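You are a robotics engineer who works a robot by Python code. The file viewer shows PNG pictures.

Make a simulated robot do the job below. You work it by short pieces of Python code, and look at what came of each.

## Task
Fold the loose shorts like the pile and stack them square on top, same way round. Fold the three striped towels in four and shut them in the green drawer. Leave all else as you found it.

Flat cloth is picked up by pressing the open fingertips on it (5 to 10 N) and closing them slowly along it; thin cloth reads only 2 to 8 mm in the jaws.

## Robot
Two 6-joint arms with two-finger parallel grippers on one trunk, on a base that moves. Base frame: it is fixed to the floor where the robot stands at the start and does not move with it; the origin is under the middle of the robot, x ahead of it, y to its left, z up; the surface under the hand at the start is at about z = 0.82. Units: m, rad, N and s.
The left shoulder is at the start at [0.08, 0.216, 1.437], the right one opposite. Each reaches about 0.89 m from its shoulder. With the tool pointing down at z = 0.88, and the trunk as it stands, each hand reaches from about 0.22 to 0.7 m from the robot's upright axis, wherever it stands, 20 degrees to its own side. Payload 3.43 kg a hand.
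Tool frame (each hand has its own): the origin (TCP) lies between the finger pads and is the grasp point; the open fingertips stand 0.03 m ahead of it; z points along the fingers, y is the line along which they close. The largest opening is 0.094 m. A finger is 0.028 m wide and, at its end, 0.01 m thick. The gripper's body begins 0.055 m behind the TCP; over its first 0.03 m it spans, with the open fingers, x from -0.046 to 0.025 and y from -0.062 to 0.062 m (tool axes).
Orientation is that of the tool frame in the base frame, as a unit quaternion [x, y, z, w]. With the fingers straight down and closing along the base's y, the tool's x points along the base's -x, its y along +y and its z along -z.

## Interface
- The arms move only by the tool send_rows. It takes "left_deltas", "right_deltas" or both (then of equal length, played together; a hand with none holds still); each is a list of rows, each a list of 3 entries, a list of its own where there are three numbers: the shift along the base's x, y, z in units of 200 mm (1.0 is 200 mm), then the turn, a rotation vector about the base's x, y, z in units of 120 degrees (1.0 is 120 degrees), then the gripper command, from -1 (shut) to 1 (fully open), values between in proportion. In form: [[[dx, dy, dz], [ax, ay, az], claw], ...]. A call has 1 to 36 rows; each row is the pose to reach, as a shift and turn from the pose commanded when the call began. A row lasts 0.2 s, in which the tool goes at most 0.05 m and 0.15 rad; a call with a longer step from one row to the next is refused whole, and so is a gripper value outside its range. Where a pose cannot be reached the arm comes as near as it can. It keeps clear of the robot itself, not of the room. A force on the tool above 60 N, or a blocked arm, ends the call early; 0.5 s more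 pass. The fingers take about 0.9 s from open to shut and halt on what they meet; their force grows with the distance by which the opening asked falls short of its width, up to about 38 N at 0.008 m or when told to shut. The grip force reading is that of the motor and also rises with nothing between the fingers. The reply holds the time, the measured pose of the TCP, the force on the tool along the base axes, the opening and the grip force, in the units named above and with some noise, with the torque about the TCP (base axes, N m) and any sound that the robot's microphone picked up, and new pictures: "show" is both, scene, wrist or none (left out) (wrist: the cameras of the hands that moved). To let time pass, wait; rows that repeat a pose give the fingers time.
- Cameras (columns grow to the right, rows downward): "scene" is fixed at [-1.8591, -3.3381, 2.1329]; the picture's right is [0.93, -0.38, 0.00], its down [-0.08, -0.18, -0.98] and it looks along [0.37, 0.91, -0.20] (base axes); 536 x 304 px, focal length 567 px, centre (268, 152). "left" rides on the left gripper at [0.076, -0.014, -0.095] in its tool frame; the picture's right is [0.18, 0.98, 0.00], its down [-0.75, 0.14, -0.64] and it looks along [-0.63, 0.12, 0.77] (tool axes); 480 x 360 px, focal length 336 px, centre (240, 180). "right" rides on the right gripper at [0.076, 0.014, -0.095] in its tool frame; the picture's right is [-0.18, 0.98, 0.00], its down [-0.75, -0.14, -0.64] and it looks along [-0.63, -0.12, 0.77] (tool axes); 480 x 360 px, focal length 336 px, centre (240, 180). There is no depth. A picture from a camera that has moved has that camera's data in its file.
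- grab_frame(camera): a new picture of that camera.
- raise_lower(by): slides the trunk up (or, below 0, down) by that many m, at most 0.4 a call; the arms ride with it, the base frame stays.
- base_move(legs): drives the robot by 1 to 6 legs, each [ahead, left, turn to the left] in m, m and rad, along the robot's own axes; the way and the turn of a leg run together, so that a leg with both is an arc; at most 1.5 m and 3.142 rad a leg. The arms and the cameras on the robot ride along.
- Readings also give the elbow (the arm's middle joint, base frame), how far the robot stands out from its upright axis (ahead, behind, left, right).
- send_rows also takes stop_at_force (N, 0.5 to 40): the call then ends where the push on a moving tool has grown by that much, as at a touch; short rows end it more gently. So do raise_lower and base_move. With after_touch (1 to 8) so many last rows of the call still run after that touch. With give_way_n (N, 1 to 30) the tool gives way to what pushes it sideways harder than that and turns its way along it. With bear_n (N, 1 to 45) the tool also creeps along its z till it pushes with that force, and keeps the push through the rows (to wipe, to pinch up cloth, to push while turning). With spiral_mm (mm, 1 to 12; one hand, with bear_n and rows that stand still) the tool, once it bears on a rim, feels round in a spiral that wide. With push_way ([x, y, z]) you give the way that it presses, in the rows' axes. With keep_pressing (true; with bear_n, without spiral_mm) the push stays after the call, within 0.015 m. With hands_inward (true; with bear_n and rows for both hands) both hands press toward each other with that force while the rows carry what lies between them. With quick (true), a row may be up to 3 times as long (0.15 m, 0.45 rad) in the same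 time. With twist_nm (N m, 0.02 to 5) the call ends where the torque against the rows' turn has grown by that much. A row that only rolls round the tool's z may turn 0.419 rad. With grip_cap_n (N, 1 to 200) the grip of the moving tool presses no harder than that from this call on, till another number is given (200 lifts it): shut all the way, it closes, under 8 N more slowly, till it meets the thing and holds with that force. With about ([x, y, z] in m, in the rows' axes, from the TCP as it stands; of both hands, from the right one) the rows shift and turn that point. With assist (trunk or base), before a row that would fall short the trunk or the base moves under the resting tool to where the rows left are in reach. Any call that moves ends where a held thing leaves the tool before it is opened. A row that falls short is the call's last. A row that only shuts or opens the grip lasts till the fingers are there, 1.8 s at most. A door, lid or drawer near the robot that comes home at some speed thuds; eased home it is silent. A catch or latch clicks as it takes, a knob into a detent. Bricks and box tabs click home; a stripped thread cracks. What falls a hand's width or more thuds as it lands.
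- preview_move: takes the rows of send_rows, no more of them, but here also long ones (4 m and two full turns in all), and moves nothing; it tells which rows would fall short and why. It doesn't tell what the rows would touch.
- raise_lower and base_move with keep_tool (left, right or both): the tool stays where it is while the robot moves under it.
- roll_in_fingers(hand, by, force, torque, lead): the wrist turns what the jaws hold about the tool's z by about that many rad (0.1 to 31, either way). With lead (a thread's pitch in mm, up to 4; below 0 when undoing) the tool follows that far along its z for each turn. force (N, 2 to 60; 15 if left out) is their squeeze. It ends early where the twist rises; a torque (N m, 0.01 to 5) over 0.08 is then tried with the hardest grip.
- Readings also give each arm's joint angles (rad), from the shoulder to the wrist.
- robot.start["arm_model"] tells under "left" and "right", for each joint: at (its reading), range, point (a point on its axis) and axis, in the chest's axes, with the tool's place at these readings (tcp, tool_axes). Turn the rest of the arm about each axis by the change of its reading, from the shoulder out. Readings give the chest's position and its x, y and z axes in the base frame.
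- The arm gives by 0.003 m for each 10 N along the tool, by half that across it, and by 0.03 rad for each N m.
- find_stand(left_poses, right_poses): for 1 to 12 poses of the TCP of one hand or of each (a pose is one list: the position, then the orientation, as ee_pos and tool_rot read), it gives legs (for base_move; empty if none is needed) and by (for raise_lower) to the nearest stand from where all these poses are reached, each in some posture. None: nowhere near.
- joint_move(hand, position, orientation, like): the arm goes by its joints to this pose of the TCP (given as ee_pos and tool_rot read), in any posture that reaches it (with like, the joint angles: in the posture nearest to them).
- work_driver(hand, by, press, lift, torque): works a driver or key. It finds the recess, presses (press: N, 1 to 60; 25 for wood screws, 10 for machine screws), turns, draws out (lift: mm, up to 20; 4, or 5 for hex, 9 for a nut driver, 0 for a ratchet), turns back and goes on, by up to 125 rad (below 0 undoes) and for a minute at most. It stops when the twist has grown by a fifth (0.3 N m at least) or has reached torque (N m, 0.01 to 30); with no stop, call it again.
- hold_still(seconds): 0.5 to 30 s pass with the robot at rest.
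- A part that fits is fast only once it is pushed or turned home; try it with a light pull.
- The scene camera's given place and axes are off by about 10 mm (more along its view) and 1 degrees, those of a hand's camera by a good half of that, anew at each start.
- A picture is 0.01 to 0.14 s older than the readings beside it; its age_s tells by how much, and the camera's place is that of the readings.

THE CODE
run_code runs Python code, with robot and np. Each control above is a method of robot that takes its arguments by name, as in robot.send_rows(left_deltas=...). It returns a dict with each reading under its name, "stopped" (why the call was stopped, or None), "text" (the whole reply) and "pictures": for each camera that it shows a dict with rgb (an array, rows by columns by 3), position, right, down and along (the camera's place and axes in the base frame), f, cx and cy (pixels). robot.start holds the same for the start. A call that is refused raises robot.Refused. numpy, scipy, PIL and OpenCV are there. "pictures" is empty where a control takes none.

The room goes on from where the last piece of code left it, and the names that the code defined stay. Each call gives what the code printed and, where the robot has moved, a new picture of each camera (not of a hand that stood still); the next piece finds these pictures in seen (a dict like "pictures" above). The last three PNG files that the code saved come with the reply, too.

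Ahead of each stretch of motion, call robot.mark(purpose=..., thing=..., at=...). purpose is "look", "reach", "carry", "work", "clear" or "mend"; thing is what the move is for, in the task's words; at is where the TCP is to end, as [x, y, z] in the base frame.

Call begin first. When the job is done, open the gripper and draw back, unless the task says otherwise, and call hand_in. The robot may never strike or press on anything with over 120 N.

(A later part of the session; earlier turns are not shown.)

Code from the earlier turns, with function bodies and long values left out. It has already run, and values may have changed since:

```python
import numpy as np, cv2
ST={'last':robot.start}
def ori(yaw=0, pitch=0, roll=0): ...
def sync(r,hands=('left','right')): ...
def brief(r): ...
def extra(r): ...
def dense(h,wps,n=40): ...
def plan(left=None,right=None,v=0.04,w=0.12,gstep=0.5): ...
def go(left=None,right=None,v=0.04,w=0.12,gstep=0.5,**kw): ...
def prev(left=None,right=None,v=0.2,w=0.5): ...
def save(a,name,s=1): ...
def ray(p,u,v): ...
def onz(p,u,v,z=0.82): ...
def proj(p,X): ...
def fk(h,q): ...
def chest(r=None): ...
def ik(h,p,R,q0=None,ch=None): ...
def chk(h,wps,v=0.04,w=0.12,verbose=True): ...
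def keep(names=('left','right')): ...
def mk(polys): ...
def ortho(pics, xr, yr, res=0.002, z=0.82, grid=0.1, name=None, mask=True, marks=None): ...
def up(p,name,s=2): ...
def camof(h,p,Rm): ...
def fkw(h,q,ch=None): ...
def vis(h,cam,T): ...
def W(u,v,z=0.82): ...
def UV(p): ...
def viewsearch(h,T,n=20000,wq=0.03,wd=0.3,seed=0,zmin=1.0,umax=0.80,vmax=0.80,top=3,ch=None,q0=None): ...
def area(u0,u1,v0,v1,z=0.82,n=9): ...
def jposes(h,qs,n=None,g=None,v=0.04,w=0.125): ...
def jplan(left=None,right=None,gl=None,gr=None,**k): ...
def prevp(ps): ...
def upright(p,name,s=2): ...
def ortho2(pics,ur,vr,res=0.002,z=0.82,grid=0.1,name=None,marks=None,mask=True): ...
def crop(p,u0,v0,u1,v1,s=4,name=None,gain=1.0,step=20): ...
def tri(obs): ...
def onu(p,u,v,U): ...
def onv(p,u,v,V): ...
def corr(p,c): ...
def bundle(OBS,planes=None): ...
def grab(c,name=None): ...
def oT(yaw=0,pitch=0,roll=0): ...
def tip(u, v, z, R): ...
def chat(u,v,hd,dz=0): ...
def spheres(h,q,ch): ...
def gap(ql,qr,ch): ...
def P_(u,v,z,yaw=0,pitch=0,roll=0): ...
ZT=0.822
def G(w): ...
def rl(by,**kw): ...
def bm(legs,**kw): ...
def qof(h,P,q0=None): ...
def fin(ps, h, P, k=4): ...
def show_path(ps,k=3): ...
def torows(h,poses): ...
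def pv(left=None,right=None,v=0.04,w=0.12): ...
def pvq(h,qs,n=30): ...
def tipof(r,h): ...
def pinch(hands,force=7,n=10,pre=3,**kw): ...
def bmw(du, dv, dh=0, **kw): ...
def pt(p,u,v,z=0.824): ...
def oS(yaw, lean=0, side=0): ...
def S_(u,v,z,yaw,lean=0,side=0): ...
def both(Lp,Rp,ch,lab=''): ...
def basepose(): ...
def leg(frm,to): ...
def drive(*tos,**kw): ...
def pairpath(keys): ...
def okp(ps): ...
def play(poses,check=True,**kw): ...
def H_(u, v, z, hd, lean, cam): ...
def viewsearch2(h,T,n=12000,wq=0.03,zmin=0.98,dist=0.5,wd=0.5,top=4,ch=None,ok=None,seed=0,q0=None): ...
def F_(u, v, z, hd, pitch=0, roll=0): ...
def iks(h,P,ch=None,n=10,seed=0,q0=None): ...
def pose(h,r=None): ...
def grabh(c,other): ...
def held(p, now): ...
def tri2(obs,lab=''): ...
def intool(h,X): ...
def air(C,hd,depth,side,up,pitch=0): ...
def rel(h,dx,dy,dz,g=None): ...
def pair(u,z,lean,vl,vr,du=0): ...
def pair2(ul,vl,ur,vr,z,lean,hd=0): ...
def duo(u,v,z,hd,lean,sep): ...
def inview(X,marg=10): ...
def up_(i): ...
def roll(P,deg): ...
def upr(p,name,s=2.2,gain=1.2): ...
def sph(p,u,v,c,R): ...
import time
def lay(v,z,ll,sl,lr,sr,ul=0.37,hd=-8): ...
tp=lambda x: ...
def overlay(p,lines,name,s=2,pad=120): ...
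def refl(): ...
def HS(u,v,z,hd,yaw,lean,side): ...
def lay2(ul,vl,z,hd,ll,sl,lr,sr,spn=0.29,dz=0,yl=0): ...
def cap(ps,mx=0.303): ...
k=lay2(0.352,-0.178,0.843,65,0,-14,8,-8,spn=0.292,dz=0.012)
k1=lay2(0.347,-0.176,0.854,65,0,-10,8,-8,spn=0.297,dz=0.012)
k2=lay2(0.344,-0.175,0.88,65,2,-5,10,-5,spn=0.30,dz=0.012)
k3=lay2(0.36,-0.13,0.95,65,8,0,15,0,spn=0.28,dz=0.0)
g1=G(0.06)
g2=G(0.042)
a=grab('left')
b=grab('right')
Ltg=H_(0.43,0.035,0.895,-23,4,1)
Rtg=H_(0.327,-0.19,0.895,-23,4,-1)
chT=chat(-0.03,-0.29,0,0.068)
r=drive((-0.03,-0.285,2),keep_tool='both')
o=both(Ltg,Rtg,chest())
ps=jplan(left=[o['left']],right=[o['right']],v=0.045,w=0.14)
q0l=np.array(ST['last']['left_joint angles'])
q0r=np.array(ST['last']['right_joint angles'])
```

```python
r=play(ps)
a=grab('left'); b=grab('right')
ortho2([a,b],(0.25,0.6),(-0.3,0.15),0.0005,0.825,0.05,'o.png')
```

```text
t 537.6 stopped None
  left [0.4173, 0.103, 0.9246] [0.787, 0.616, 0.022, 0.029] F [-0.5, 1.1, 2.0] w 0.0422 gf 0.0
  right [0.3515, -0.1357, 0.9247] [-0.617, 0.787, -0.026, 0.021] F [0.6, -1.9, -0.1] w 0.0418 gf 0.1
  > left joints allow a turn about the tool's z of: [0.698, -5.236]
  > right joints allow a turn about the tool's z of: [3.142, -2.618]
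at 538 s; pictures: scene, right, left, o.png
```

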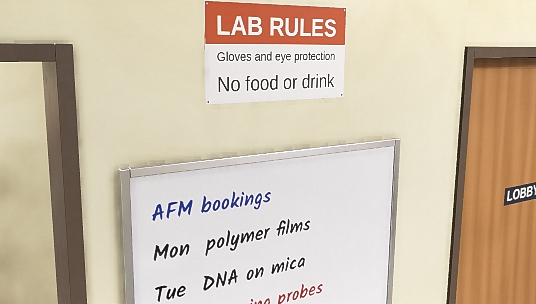

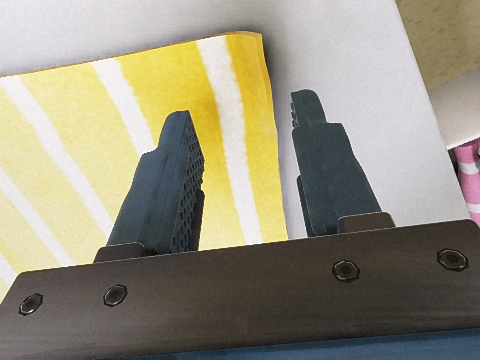

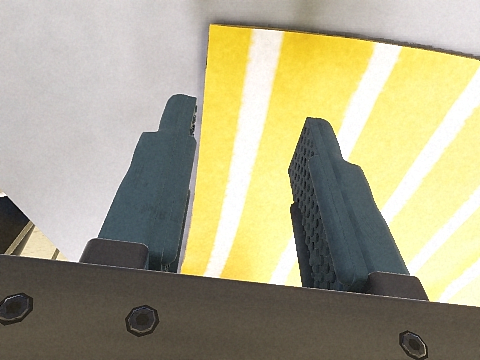

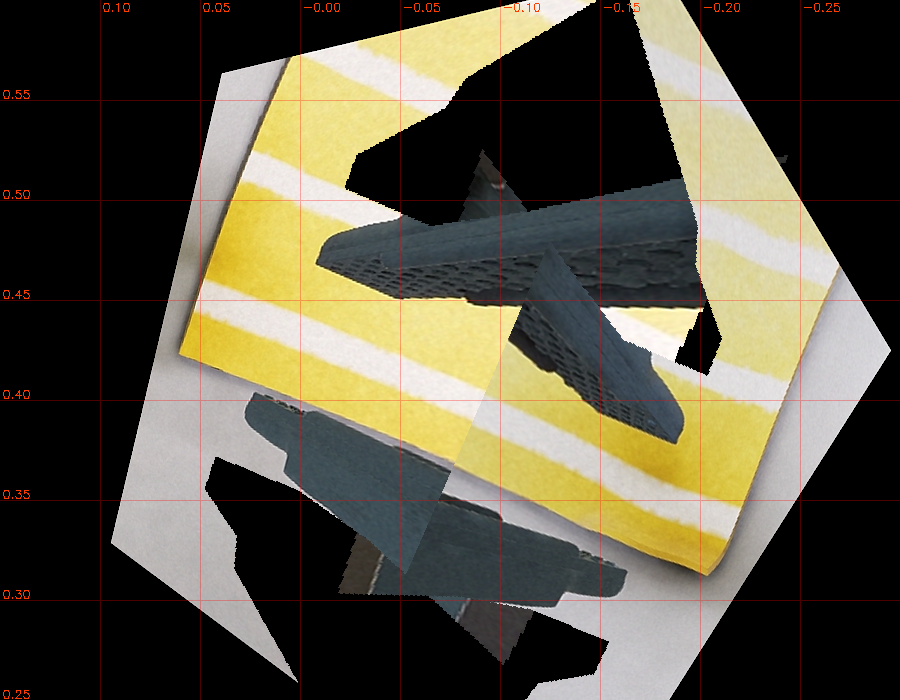

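```python
A=np.array([0.311,-0.207]); B=np.array([0.423,0.060]); e=(B-A)/np.linalg.norm(B-A); n_=np.array([e[1],-e[0]]); HD=np.degrees(np.arctan2(n_[1],n_[0]))
pr=A+0.03*e+0.017*n_; pl=B-0.03*e+0.017*n_
print(HD,pr,pl,np.linalg.norm(pr-pl))
L4=H_(pl[0],pl[1],ZT+0.006,HD,0,1); R4=H_(pr[0],pr[1],ZT+0.006,HD,0,-1)
robot.mark(purpose='reach',thing='yellow striped towel',at=[float(x) for x in L4[0]])
r=go(left=[L4],right=[R4],v=0.02,quiet=True)
r=pinch(['left','right'],force=7,pre=4,n=7)
```

```text
-22.756863097057796 [ 0.33828127 -0.18591132] [0.42707199 0.0257594 ] 0.22953928921650682
t 548.0 stopped None
  left [0.418, 0.0927, 0.8533] [0.786, 0.618, 0.003, 0.003] F [0.7, 0.6, 6.7] w 0.0065 gf 7.6
  right [0.3639, -0.13, 0.8536] [-0.617, 0.787, -0.001, -0.001] F [-1.7, -2.1, 6.8] w 0.0034 gf 37.9
  > left joints allow a turn about the tool's z of: [0.698, -5.061]
  > right joints allow a turn about the tool's z of: [3.316, -2.618]
left [0.4276 0.0257 0.8233]
right [ 0.3389 -0.1858  0.8236]
at 548 s; pictures: scene, right, left
```

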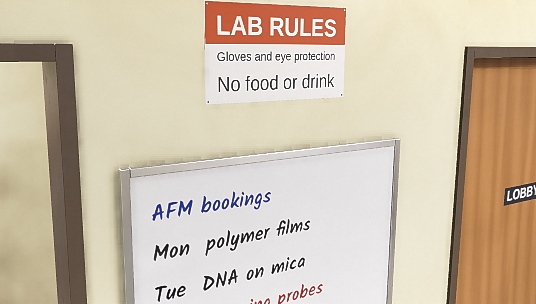

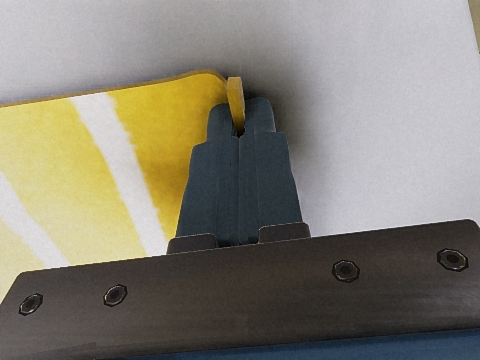

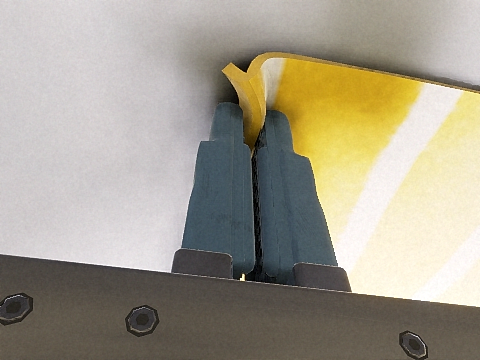

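```python
SP=0.227; VB=-0.24
ks=[duo(0.44,-0.11,0.97,-18,12,SP),duo(0.54,-0.17,1.14,-10,32,SP),duo(0.61,-0.22,1.28,-3,44,SP),duo(0.63,VB,1.38,0,52,SP)]
for k in ks: both(k[0],k[1],chest())
robot.mark(purpose='carry',thing='yellow striped towel',at=[float(x) for x in ks[-1][0][0]])
r=go(left=[k[0] for k in ks],right=[k[1] for k in ks],v=0.03)
a=grab('left'); b=grab('right')
save(np.hstack([a['rgb'],b['rgb']]),'now.png')
```

```text
| l e0.000 m0.35 [ 0.17  0.12  1.72  0.1  -1.66 -2.07] | r e0.000 m0.29 [-0.74  0.2   1.62 -0.19 -1.72 -0.52] gap 0.102
 | l e0.000 m0.29 [ 0.05  0.26  2.    0.14 -1.71 -1.77] | r e0.000 m0.21 [-0.58  0.31  1.93 -0.39 -1.8  -0.96] gap 0.125
 | l e0.000 m0.23 [-0.11  0.5   2.05 -0.01 -1.78 -1.56] | r e0.000 m0.20 [-0.39  0.52  2.01 -0.33 -1.81 -1.3 ] gap 0.127
 | l e0.000 m0.16 [-0.18  0.67  2.08 -0.12 -1.85 -1.51] | r e0.000 m0.16 [-0.32  0.68  2.05 -0.29 -1.85 -1.43] gap 0.127
t 553.8 stopped None
  left [0.6185, -0.0306, 1.3952] [0.586, 0.685, 0.329, 0.281] F [0.4, 1.9, 1.5] w 0.0057 gf 4.6
  right [0.6541, -0.2542, 1.3952] [0.684, -0.582, 0.285, -0.334] F [-0.6, -0.4, 0.5] w 0.0027 gf 37.9
  > left joints allow a turn about the tool's z of: [1.396, -4.363]
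  > right joints allow a turn about the tool's z of: [4.363, -1.571]
at 555 s; pictures: scene, right, left, now.png
```

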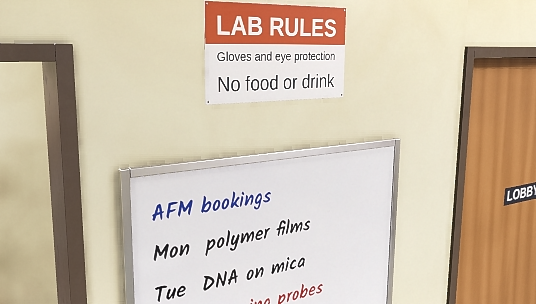

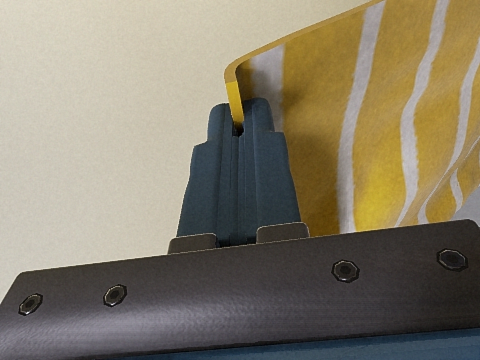

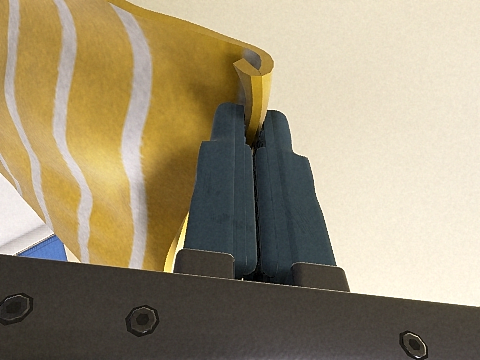

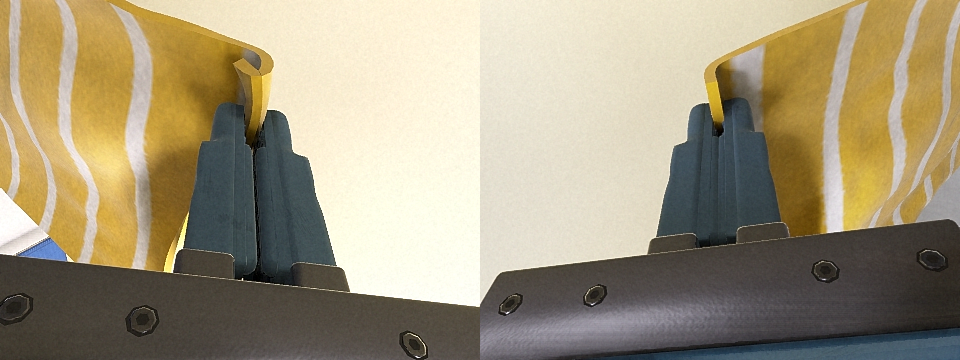

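```python
def duo2(u,v,z,lean,sep,du=0,dz=0):
    return H_(u,v+sep/2,z,0,lean,1),H_(u+du,v-sep/2,z+dz,0,lean,-1)
keys=[(0.64,1.31,45,0,0.014),(0.58,1.255,42,-0.003,0.013),(0.47,1.17,37,-0.006,0.012),(0.355,1.07,30,-0.006,0.012)]
ks=[duo2(u,VB,z,l,SP,du,dz) for u,z,l,du,dz in keys]
robot.mark(purpose='work',thing='yellow striped towel',at=[float(x) for x in ks[-1][0][0]])
r=go(left=[k[0] for k in ks],right=[k[1] for k in ks],v=0.025)
a=grab('left'); b=grab('right')
ortho2([a,b],(0.25,0.8),(-0.5,0.05),0.0008,0.825,0.05,'o.png')
```

```text
t 561.6 stopped None
  left [0.3548, -0.072, 1.0924] [0.629, 0.735, 0.194, 0.165] F [0.8, 1.4, 1.4] w 0.0057 gf 5.0
  right [0.3847, -0.2973, 1.1047] [0.735, -0.627, 0.168, -0.198] F [-1.3, -2.2, -0.1] w 0.0027 gf 37.6
  > left joints allow a turn about the tool's z of: [1.571, -4.189]
  > right joints allow a turn about the tool's z of: [4.014, -1.92]
at 562 s; pictures: scene, right, left, o.png
```

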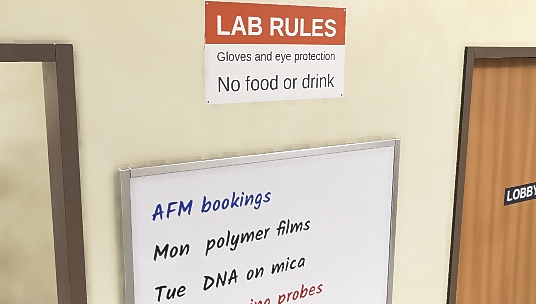

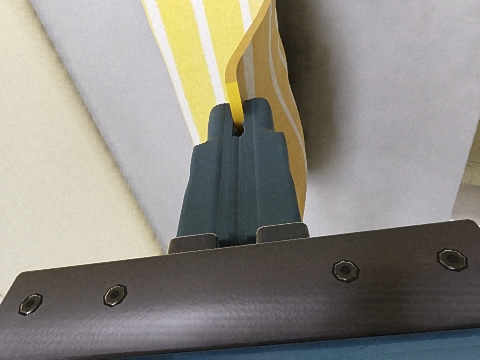

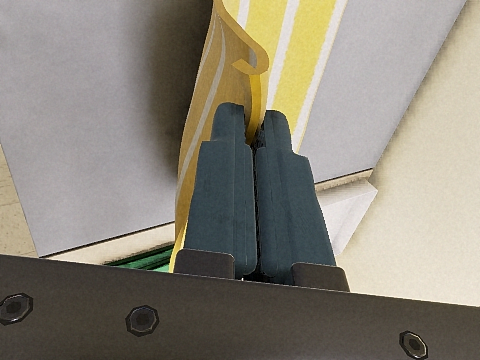

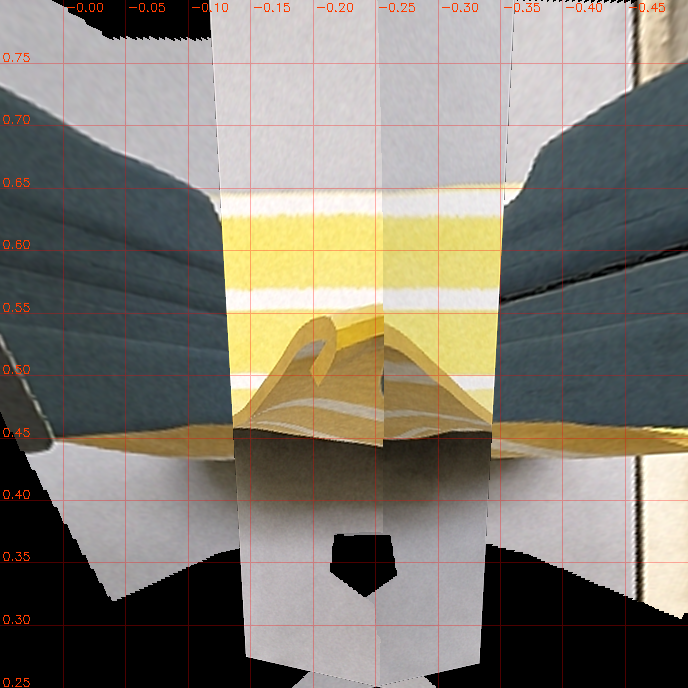

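```python
i1=crop(a,260,0,380,170,5,step=20); i2=crop(b,120,0,240,170,5,step=20); save(np.hstack([i1,i2]),'c.png')
for nm,(pa,pb) in {}.items(): pass
print([pt(a,u,v,0.825) for u,v in[(347,2),(338,2),(320,2),(300,2),(289,2)]])
```

```text
[array([ 0.647, -0.128]), array([ 0.631, -0.129]), array([ 0.602, -0.131]), array([ 0.571, -0.132]), array([ 0.555, -0.133])]
at 562 s; pictures: c.png
```

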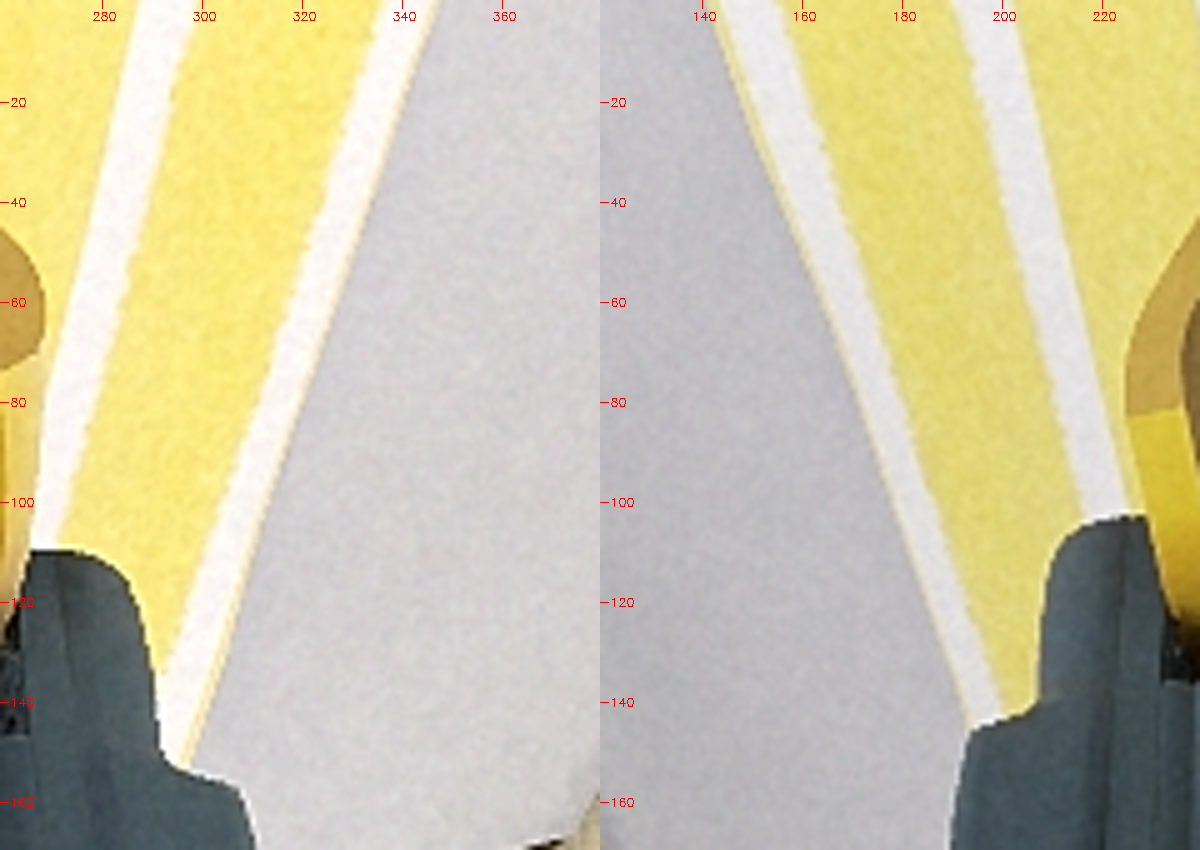

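```python
keys=[(0.48,1.19,37,-0.006,0.012),(0.59,1.29,44,0,0.014),(0.625,1.37,50,0,0.014)]
ks=[duo2(u,VB,z,l,SP,du,dz) for u,z,l,du,dz in keys]
robot.mark(purpose='mend',thing='yellow striped towel',at=[float(x) for x in ks[-1][0][0]])
r=go(left=[k[0] for k in ks],right=[k[1] for k in ks],v=0.03,quiet=True)
time.sleep(1.0)
keys=[(0.62,1.34,48,0,0.014),(0.565,1.28,44,-0.003,0.013),(0.46,1.185,38,-0.006,0.012),(0.35,1.08,30,-0.006,0.012)]
ks=[duo2(u,VB,z,l,SP,du,dz) for u,z,l,du,dz in keys]
robot.mark(purpose='work',thing='yellow striped towel',at=[float(x) for x in ks[-1][0][0]])
r=go(left=[k[0] for k in ks],right=[k[1] for k in ks],v=0.022)
a=grab('left'); b=grab('right')
ortho2([a,b],(0.25,0.8),(-0.5,0.05),0.0008,0.825,0.05,'o.png')
```

```text
t 571.5 stopped None
  left [0.3503, -0.0728, 1.1028] [0.628, 0.735, 0.195, 0.164] F [0.6, 0.5, 2.6] w 0.0057 gf 4.1
  right [0.3805, -0.2981, 1.1143] [0.735, -0.628, 0.164, -0.196] F [-0.3, -0.4, 0.4] w 0.0027 gf 38.0
  > left joints allow a turn about the tool's z of: [1.571, -4.189]
  > right joints allow a turn about the tool's z of: [4.014, -1.92]
at 573 s; pictures: scene, right, left, o.png
```

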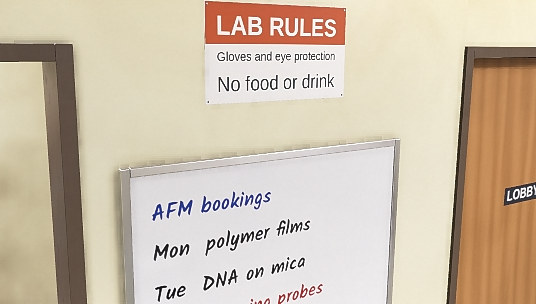

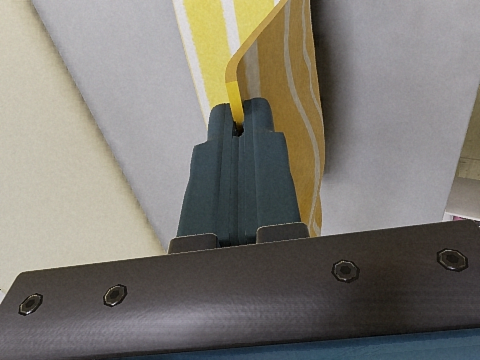

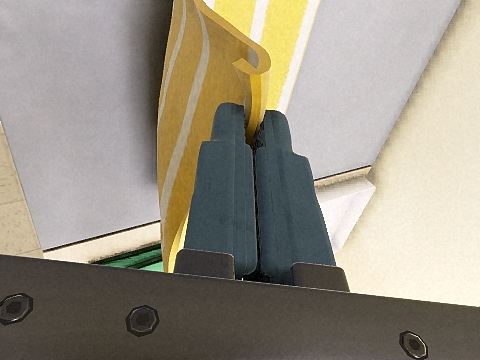

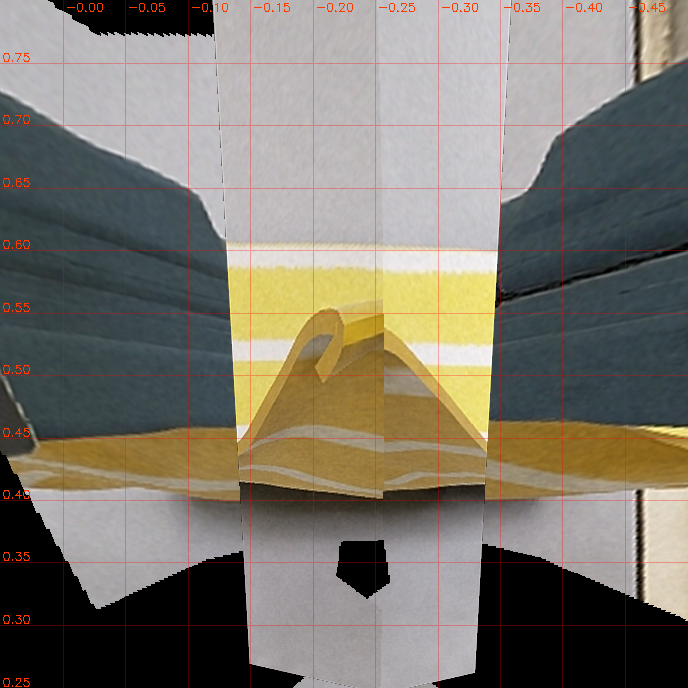

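```python
keys=[(0.405,1.02,18,0,0.012),(0.50,0.94,6,0.008,0.010)]
ks=[duo2(u,VB,z,l,SP,du,dz) for u,z,l,du,dz in keys]
for k in ks: both(k[0],k[1],chest())
r=go(left=[k[0] for k in ks],right=[k[1] for k in ks],v=0.025)
a=grab('left'); b=grab('right')
ortho2([a,b],(0.3,0.75),(-0.47,-0.02),0.0006,0.825,0.05,'o.png')
```

```text
| l e0.000 m0.31 [-0.23 -0.12  2.13 -0.06 -1.7  -1.39] | r e0.000 m0.24 [-0.45 -0.07  2.12 -0.15 -1.77 -1.14] gap 0.127
 | l e0.000 m0.39 [-0.17  0.23  1.5  -0.01 -1.62 -1.44] | r e0.000 m0.37 [-0.29  0.27  1.47 -0.03 -1.64 -1.25] gap 0.127
t 576.1 stopped None
  left [0.5108, -0.0464, 0.9658] [0.649, 0.759, 0.037, 0.033] F [0.1, 1.9, -1.0] w 0.0055 gf 4.3
  right [0.555, -0.2697, 0.9751] [0.76, -0.647, 0.033, -0.04] F [-0.7, -0.7, 0.0] w 0.0027 gf 37.5
  > left joints allow a turn about the tool's z of: [1.571, -4.363]
  > right joints allow a turn about the tool's z of: [4.189, -1.745]
at 576 s; pictures: scene, right, left, o.png
```

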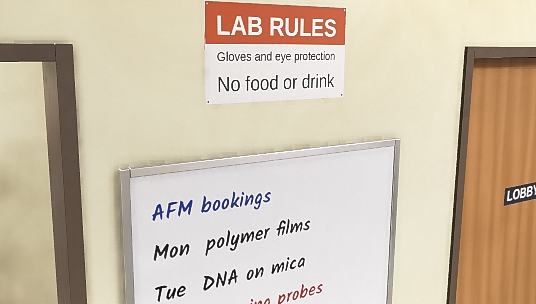

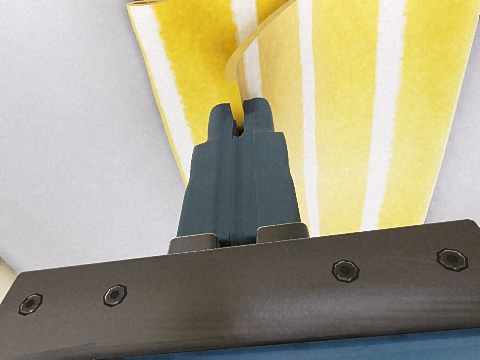

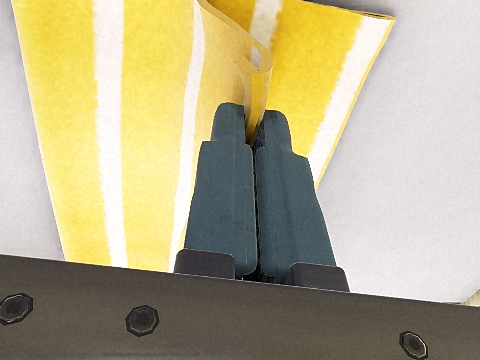

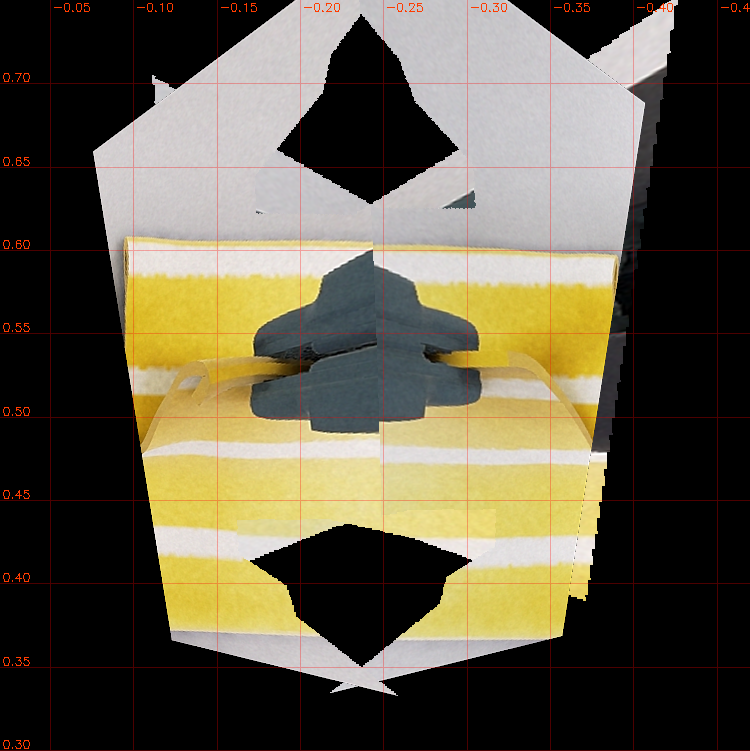

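```python
i1=crop(a,330,0,410,60,8,step=10,gain=1.2); i2=crop(b,110,0,190,60,8,step=10,gain=1.2); save(np.hstack([i1,i2]),'c.png')
```

```text
at 576 s; pictures: c.png
```

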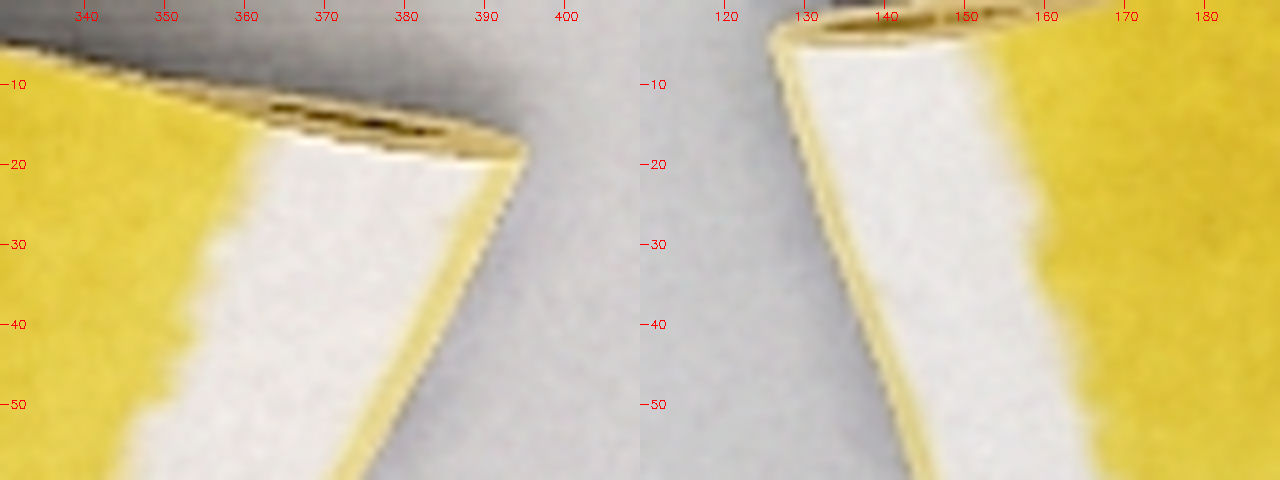

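```python
for u,z,l in[(0.72,1.40,42),(0.75,1.40,38),(0.77,1.40,36),(0.75,1.42,40),(0.78,1.41,38)]:
    k=duo2(u,VB,z,l,SP,0,0.014); both(k[0],k[1],chest(),str((u,z,l)))
    # where would the bottom edge be seen by the left camera
    R0=pose('left')[1]; p0=pose('left')[0]; Rr=k[0][1]*R0.inv(); q=dict(a); q['position']=k[0][0]+Rr.apply(a['position']-p0)
    for kk_ in('right','down','along'): q[kk_]=Rr.apply(a[kk_])
    print('   ',[np.round(proj(q,W(u+0.012,v,z-0.5))[0]).tolist() for v in(-0.15,-0.25,-0.38)])
```

```text
(0.72, 1.4, 42) | l e0.000 m0.18 [-0.15  0.96  1.6  -0.08 -1.83 -1.51] | r e0.000 m0.15 [-0.25  1.    1.58 -0.19 -1.85 -1.42] gap 0.127
    [[-26.0, -60.0], [-3.0, 26.0], [19.0, 109.0]]
(0.75, 1.4, 38) | l e0.000 m0.22 [-0.14  1.07  1.38 -0.07 -1.79 -1.5 ] | r e0.000 m0.19 [-0.22  1.1   1.36 -0.16 -1.81 -1.4 ] gap 0.127
    [[8.0, -57.0], [25.0, 25.0], [42.0, 105.0]]
(0.77, 1.4, 36) | l e0.000 m0.26 [-0.13  1.14  1.23 -0.06 -1.74 -1.5 ] | r e0.000 m0.24 [-0.21  1.17  1.21 -0.15 -1.77 -1.4 ] gap 0.127
    [[24.0, -55.0], [39.0, 25.0], [54.0, 104.0]]
(0.75, 1.42, 40) | l e0.000 m0.21 [-0.14  1.09  1.4  -0.07 -1.79 -1.51] | r e0.000 m0.19 [-0.23  1.12  1.38 -0.17 -1.82 -1.41] gap 0.127
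    [[-9.0, -59.0], [12.0, 26.0], [31.0, 107.0]]
(0.78, 1.41, 38) | l e0.000 m0.31 [-0.13  1.16  1.2  -0.06 -1.7  -1.5 ] | r e0.000 m0.28 [-0.21  1.19  1.19 -0.15 -1.73 -1.4 ] gap 0.127
    [[8.0, -57.0], [25.0, 25.0], [42.0, 105.0]]
at 576 s; pictures: none, as the robot has not moved
```

```python
keys=[(0.52,1.10,22,0,0.012),(0.61,1.27,37,0,0.014),(0.70,1.37,40,0,0.014),(0.75,1.40,35,0,0.014)]
ks=[duo2(u,VB,z,l,SP,du,dz) for u,z,l,du,dz in keys]
robot.mark(purpose='mend',thing='yellow striped towel',at=[float(x) for x in ks[-1][0][0]])
r=go(left=[k[0] for k in ks],right=[k[1] for k in ks],v=[0.035,0.035,0.025,0.015])
time.sleep(1.5)
a=grab('left'); b=grab('right')
i1=crop(a,0,0,200,220,3,step=20,gain=1.4); i2=crop(b,280,0,480,220,3,step=20,gain=1.4); save(np.hstack([i1,i2]),'c.png')
```

```text
t 582.0 stopped None
  left [0.7435, -0.0102, 1.4209] [0.621, 0.725, 0.226, 0.195] F [0.2, 3.3, 1.0] w 0.0055 gf 4.2
  right [0.7795, -0.2335, 1.4348] [0.726, -0.618, 0.195, -0.23] F [-0.4, -1.3, -0.7] w 0.0025 gf 38.0
  > left joints allow a turn about the tool's z of: [1.396, -4.363]
  > right joints allow a turn about the tool's z of: [4.363, -1.571]
at 585 s; pictures: scene, right, left, c.png
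```

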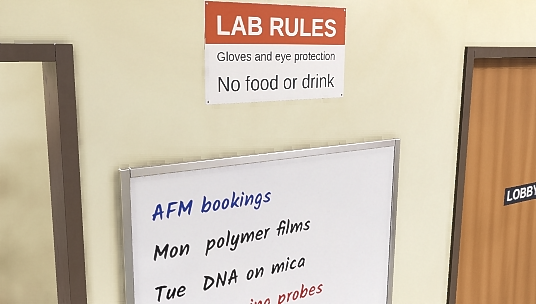

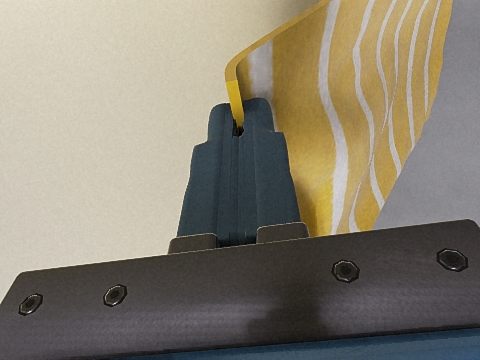

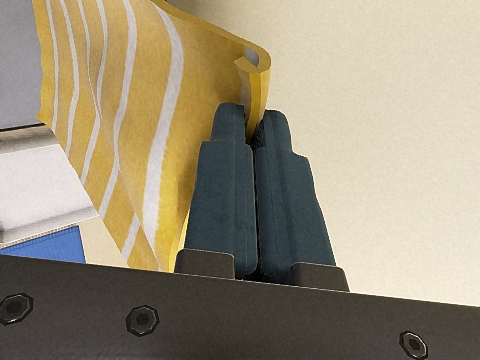

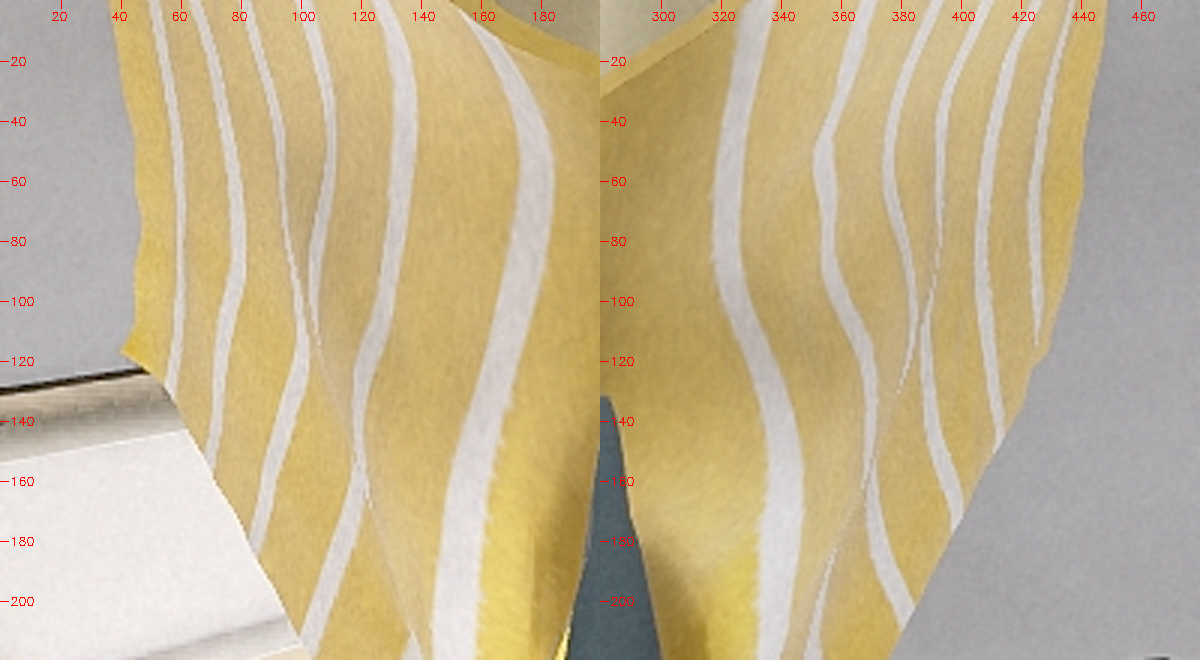

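```python
for nm,(u,v) in dict(st4=(125,263),st5=(102,214),st5b=(85,183),st6=(70,157),st7=(57,131),corner=(41,117)).items():
    d=ray(a,u,v); o=np.array(a['position']); dv=UV(o+d)[1]-UV(o)[1]; t=(-0.385-UV(o)[1])/dv; X=o+t*d; print(nm,np.round(np.r_[UV(X),X[2]],3))
i1=crop(a,20,60,100,160,8,step=10,gain=1.3); i2=crop(b,390,60,470,160,8,step=10,gain=1.3); save(np.hstack([i1,i2]),'c.png')
```

```text
st4 [ 0.741 -0.385  1.258]
st5 [ 0.742 -0.385  1.176]
st5b [ 0.74  -0.385  1.111]
st6 [ 0.737 -0.385  1.048]
st7 [ 0.737 -0.385  0.975]
corner [ 0.724 -0.385  0.927]
at 585 s; pictures: c.png
```

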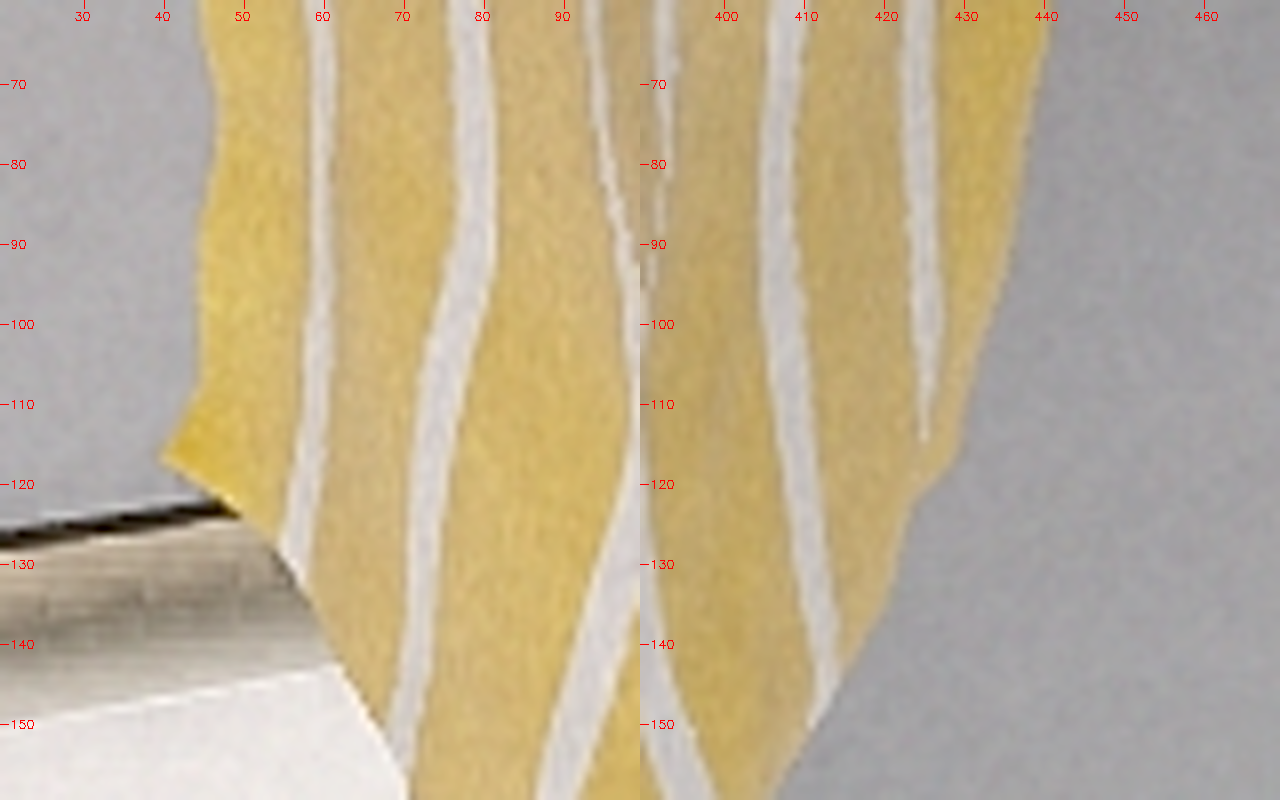

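```python
keys=[(0.735,1.315,36,0,0.014),(0.70,1.292,37,0,0.014),(0.61,1.278,42,0,0.014),(0.53,1.25,42,-0.003,0.013),(0.435,1.165,37,-0.006,0.012),(0.345,1.075,30,-0.006,0.012)]
ks=[duo2(u,VB,z,l,SP,du,dz) for u,z,l,du,dz in keys]
robot.mark(purpose='work',thing='yellow striped towel',at=[float(x) for x in ks[-1][0][0]])
r=go(left=[k[0] for k in ks],right=[k[1] for k in ks],v=[0.022,0.015,0.02,0.022,0.025,0.025])
a=grab('left'); b=grab('right')
ortho2([a,b],(0.25,0.8),(-0.5,0.05),0.0008,0.825,0.05,'o.png')
```

```text
t 591.6 stopped None
  left [0.3445, -0.0734, 1.0981] [0.629, 0.734, 0.193, 0.167] F [-0.6, 1.7, 0.3] w 0.0055 gf 4.4
  right [0.375, -0.2984, 1.1095] [0.736, -0.626, 0.167, -0.195] F [0.1, -1.6, 0.5] w 0.0025 gf 37.9
  > left joints allow a turn about the tool's z of: [1.571, -4.189]
  > right joints allow a turn about the tool's z of: [3.84, -1.92]
at 592 s; pictures: scene, right, left, o.png
```

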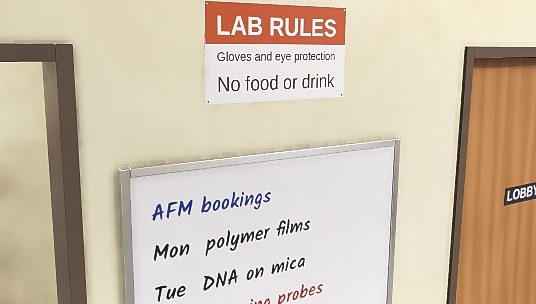

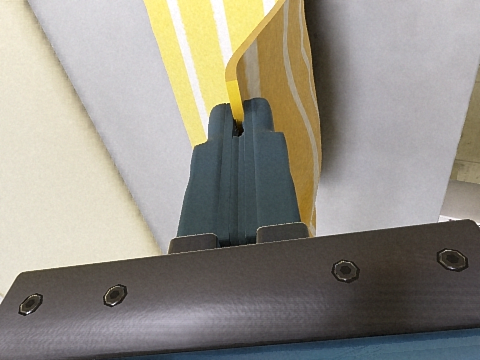

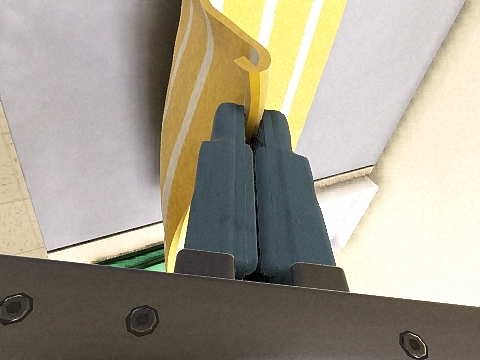

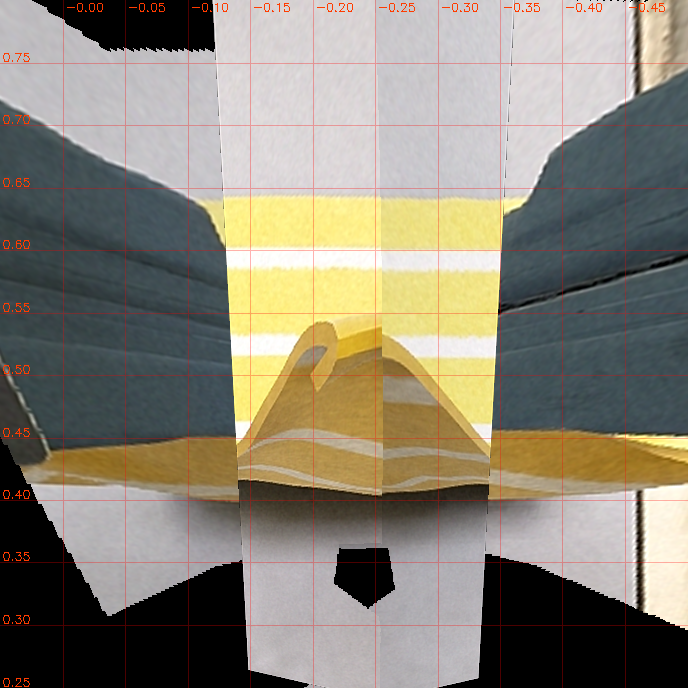

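```python
keys=[(0.44,1.02,18,0,0.012),(0.535,0.945,6,0.008,0.010)]
ks=[duo2(u,VB,z,l,SP,du,dz) for u,z,l,du,dz in keys]
r=go(left=[k[0] for k in ks],right=[k[1] for k in ks],v=0.025)
a=grab('left'); b=grab('right')
ortho2([a,b],(0.3,0.75),(-0.47,-0.02),0.0006,0.825,0.05,'o.png')
```

```text
t 595.8 stopped None
  left [0.5454, -0.0409, 0.9708] [0.649, 0.76, 0.037, 0.032] F [0.0, -0.2, -0.4] w 0.0038 gf 37.8
  right [0.5894, -0.2641, 0.9805] [0.76, -0.647, 0.032, -0.04] F [-0.5, -2.2, -0.3] w 0.0025 gf 38.3
  > left joints allow a turn about the tool's z of: [1.571, -4.363]
  > right joints allow a turn about the tool's z of: [4.189, -1.745]
at 596 s; pictures: scene, right, left, o.png
```

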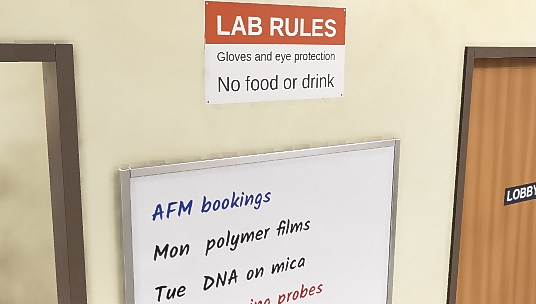

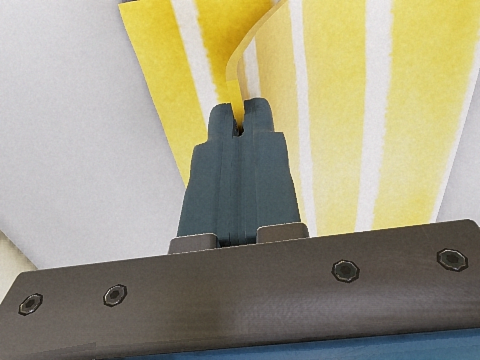

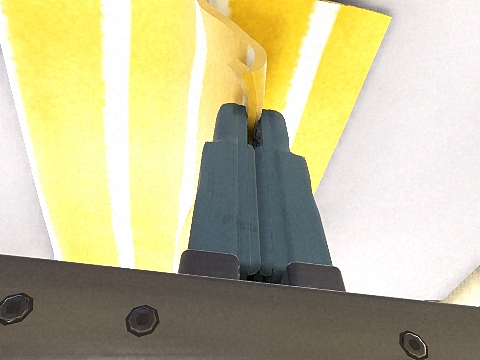

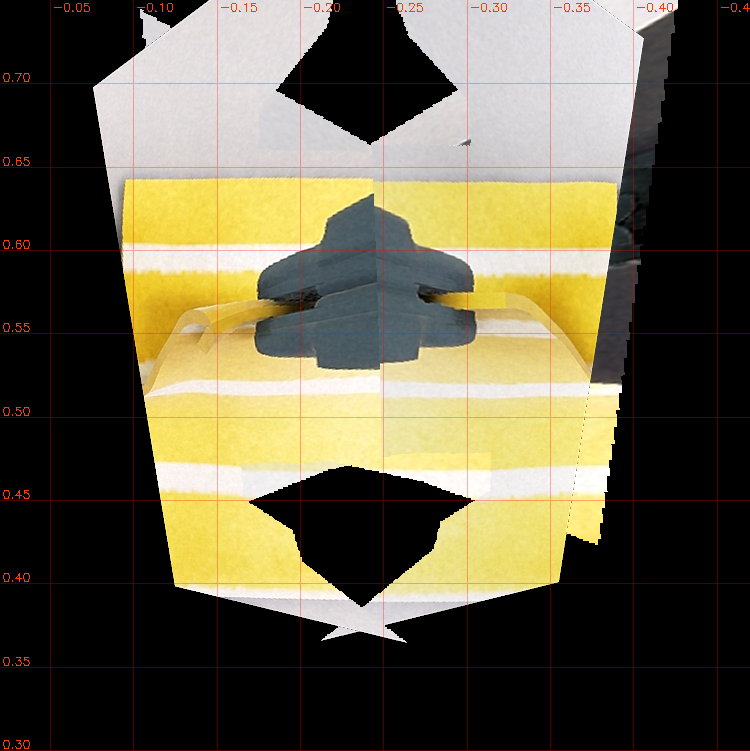

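```python
VB=-0.242
k0=(H_(0.563,VB+SP/2,0.92,0,4,1),H_(0.575,VB-SP/2,0.927,0,6,-1))
k1=(H_(0.58,VB+SP/2,0.893,0,-2,1),H_(0.594,VB-SP/2,0.897,0,2,-1))
k2=(H_(0.606,VB+SP/2,0.839,0,-12,1),H_(0.620,VB-SP/2,0.839,0,-5,-1))
c0=chest(); both(*k0,c0)
for dz in(-0.15,-0.165):
    for k in(k0,k1,k2): both(*k,(c0[0]+[0,0,dz],c0[1]))
```

```text
| l e0.000 m0.52 [-0.15  0.45  1.1  -0.01 -1.49 -1.45] | r e0.000 m0.54 [-0.25  0.47  1.09 -0.03 -1.46 -1.29] gap 0.127
 | l e0.000 m0.07 [-0.15  0.5   1.51 -0.01 -1.93 -1.45] | r e0.000 m0.10 [-0.25  0.52  1.49 -0.03 -1.91 -1.3 ] gap 0.127
 | l e0.000 m0.13 [-0.14  0.6   1.25  0.   -1.88 -1.46] | r e0.000 m0.18 [-0.23  0.59  1.27 -0.01 -1.83 -1.31] gap 0.127
 | l e0.000 m0.40 [-0.13  0.93  0.44  0.02 -1.57 -1.47] | r e0.000 m0.42 [-0.21  0.81  0.69  0.02 -1.58 -1.33] gap 0.127
 | l e0.000 m0.03 [-0.15  0.51  1.53 -0.01 -1.97 -1.45] | r e0.000 m0.06 [-0.25  0.53  1.52 -0.03 -1.95 -1.3 ] gap 0.127
 | l e0.000 m0.09 [-0.14  0.61  1.28  0.   -1.92 -1.46] | r e0.000 m0.14 [-0.23  0.6   1.3  -0.01 -1.87 -1.31] gap 0.127
 | l e0.000 m0.34 [-0.13  0.89  0.57  0.02 -1.66 -1.47] | r e0.000 m0.36 [-0.21  0.79  0.77  0.02 -1.64 -1.33] gap 0.127
at 596 s; pictures: none, as the robot has not moved
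```

```python
robot.mark(purpose='work',thing='yellow striped towel',at=[float(x) for x in k2[0][0]])
r=go(left=[k0[0]],right=[k0[1]],v=0.02,quiet=True)
r=rl(-0.155,keep_tool='both')
r=go(left=[k1[0],k2[0]],right=[k1[1],k2[1]],v=0.018)
a=grab('left'); b=grab('right')
ortho2([a,b],(0.45,0.7),(-0.43,-0.04),0.0005,0.828,0.05,'o.png')
```

```text
t 600.3 stopped None
  left [0.5739, -0.0389, 0.947] [0.65, 0.759, 0.023, 0.022] F [-0.5, -0.5, 0.2] w 0.0038 gf 37.7
  right [0.621, -0.2609, 0.954] [0.76, -0.647, 0.033, -0.041] F [0.0, -2.1, -0.1] w 0.0025 gf 38.7
t 602.2 stopped None
  left [0.6253, -0.0304, 0.8679] [0.646, 0.756, -0.08, -0.067] F [1.7, 0.5, 1.7] w 0.0038 gf 38.1
  right [0.6704, -0.2529, 0.868] [0.761, -0.647, -0.028, 0.034] F [-1.1, -1.3, 1.2] w 0.0025 gf 37.8
  > left joints allow a turn about the tool's z of: [1.396, -4.363]
  > right joints allow a turn about the tool's z of: [4.189, -1.571]
at 602 s; pictures: scene, right, left, o.png
```

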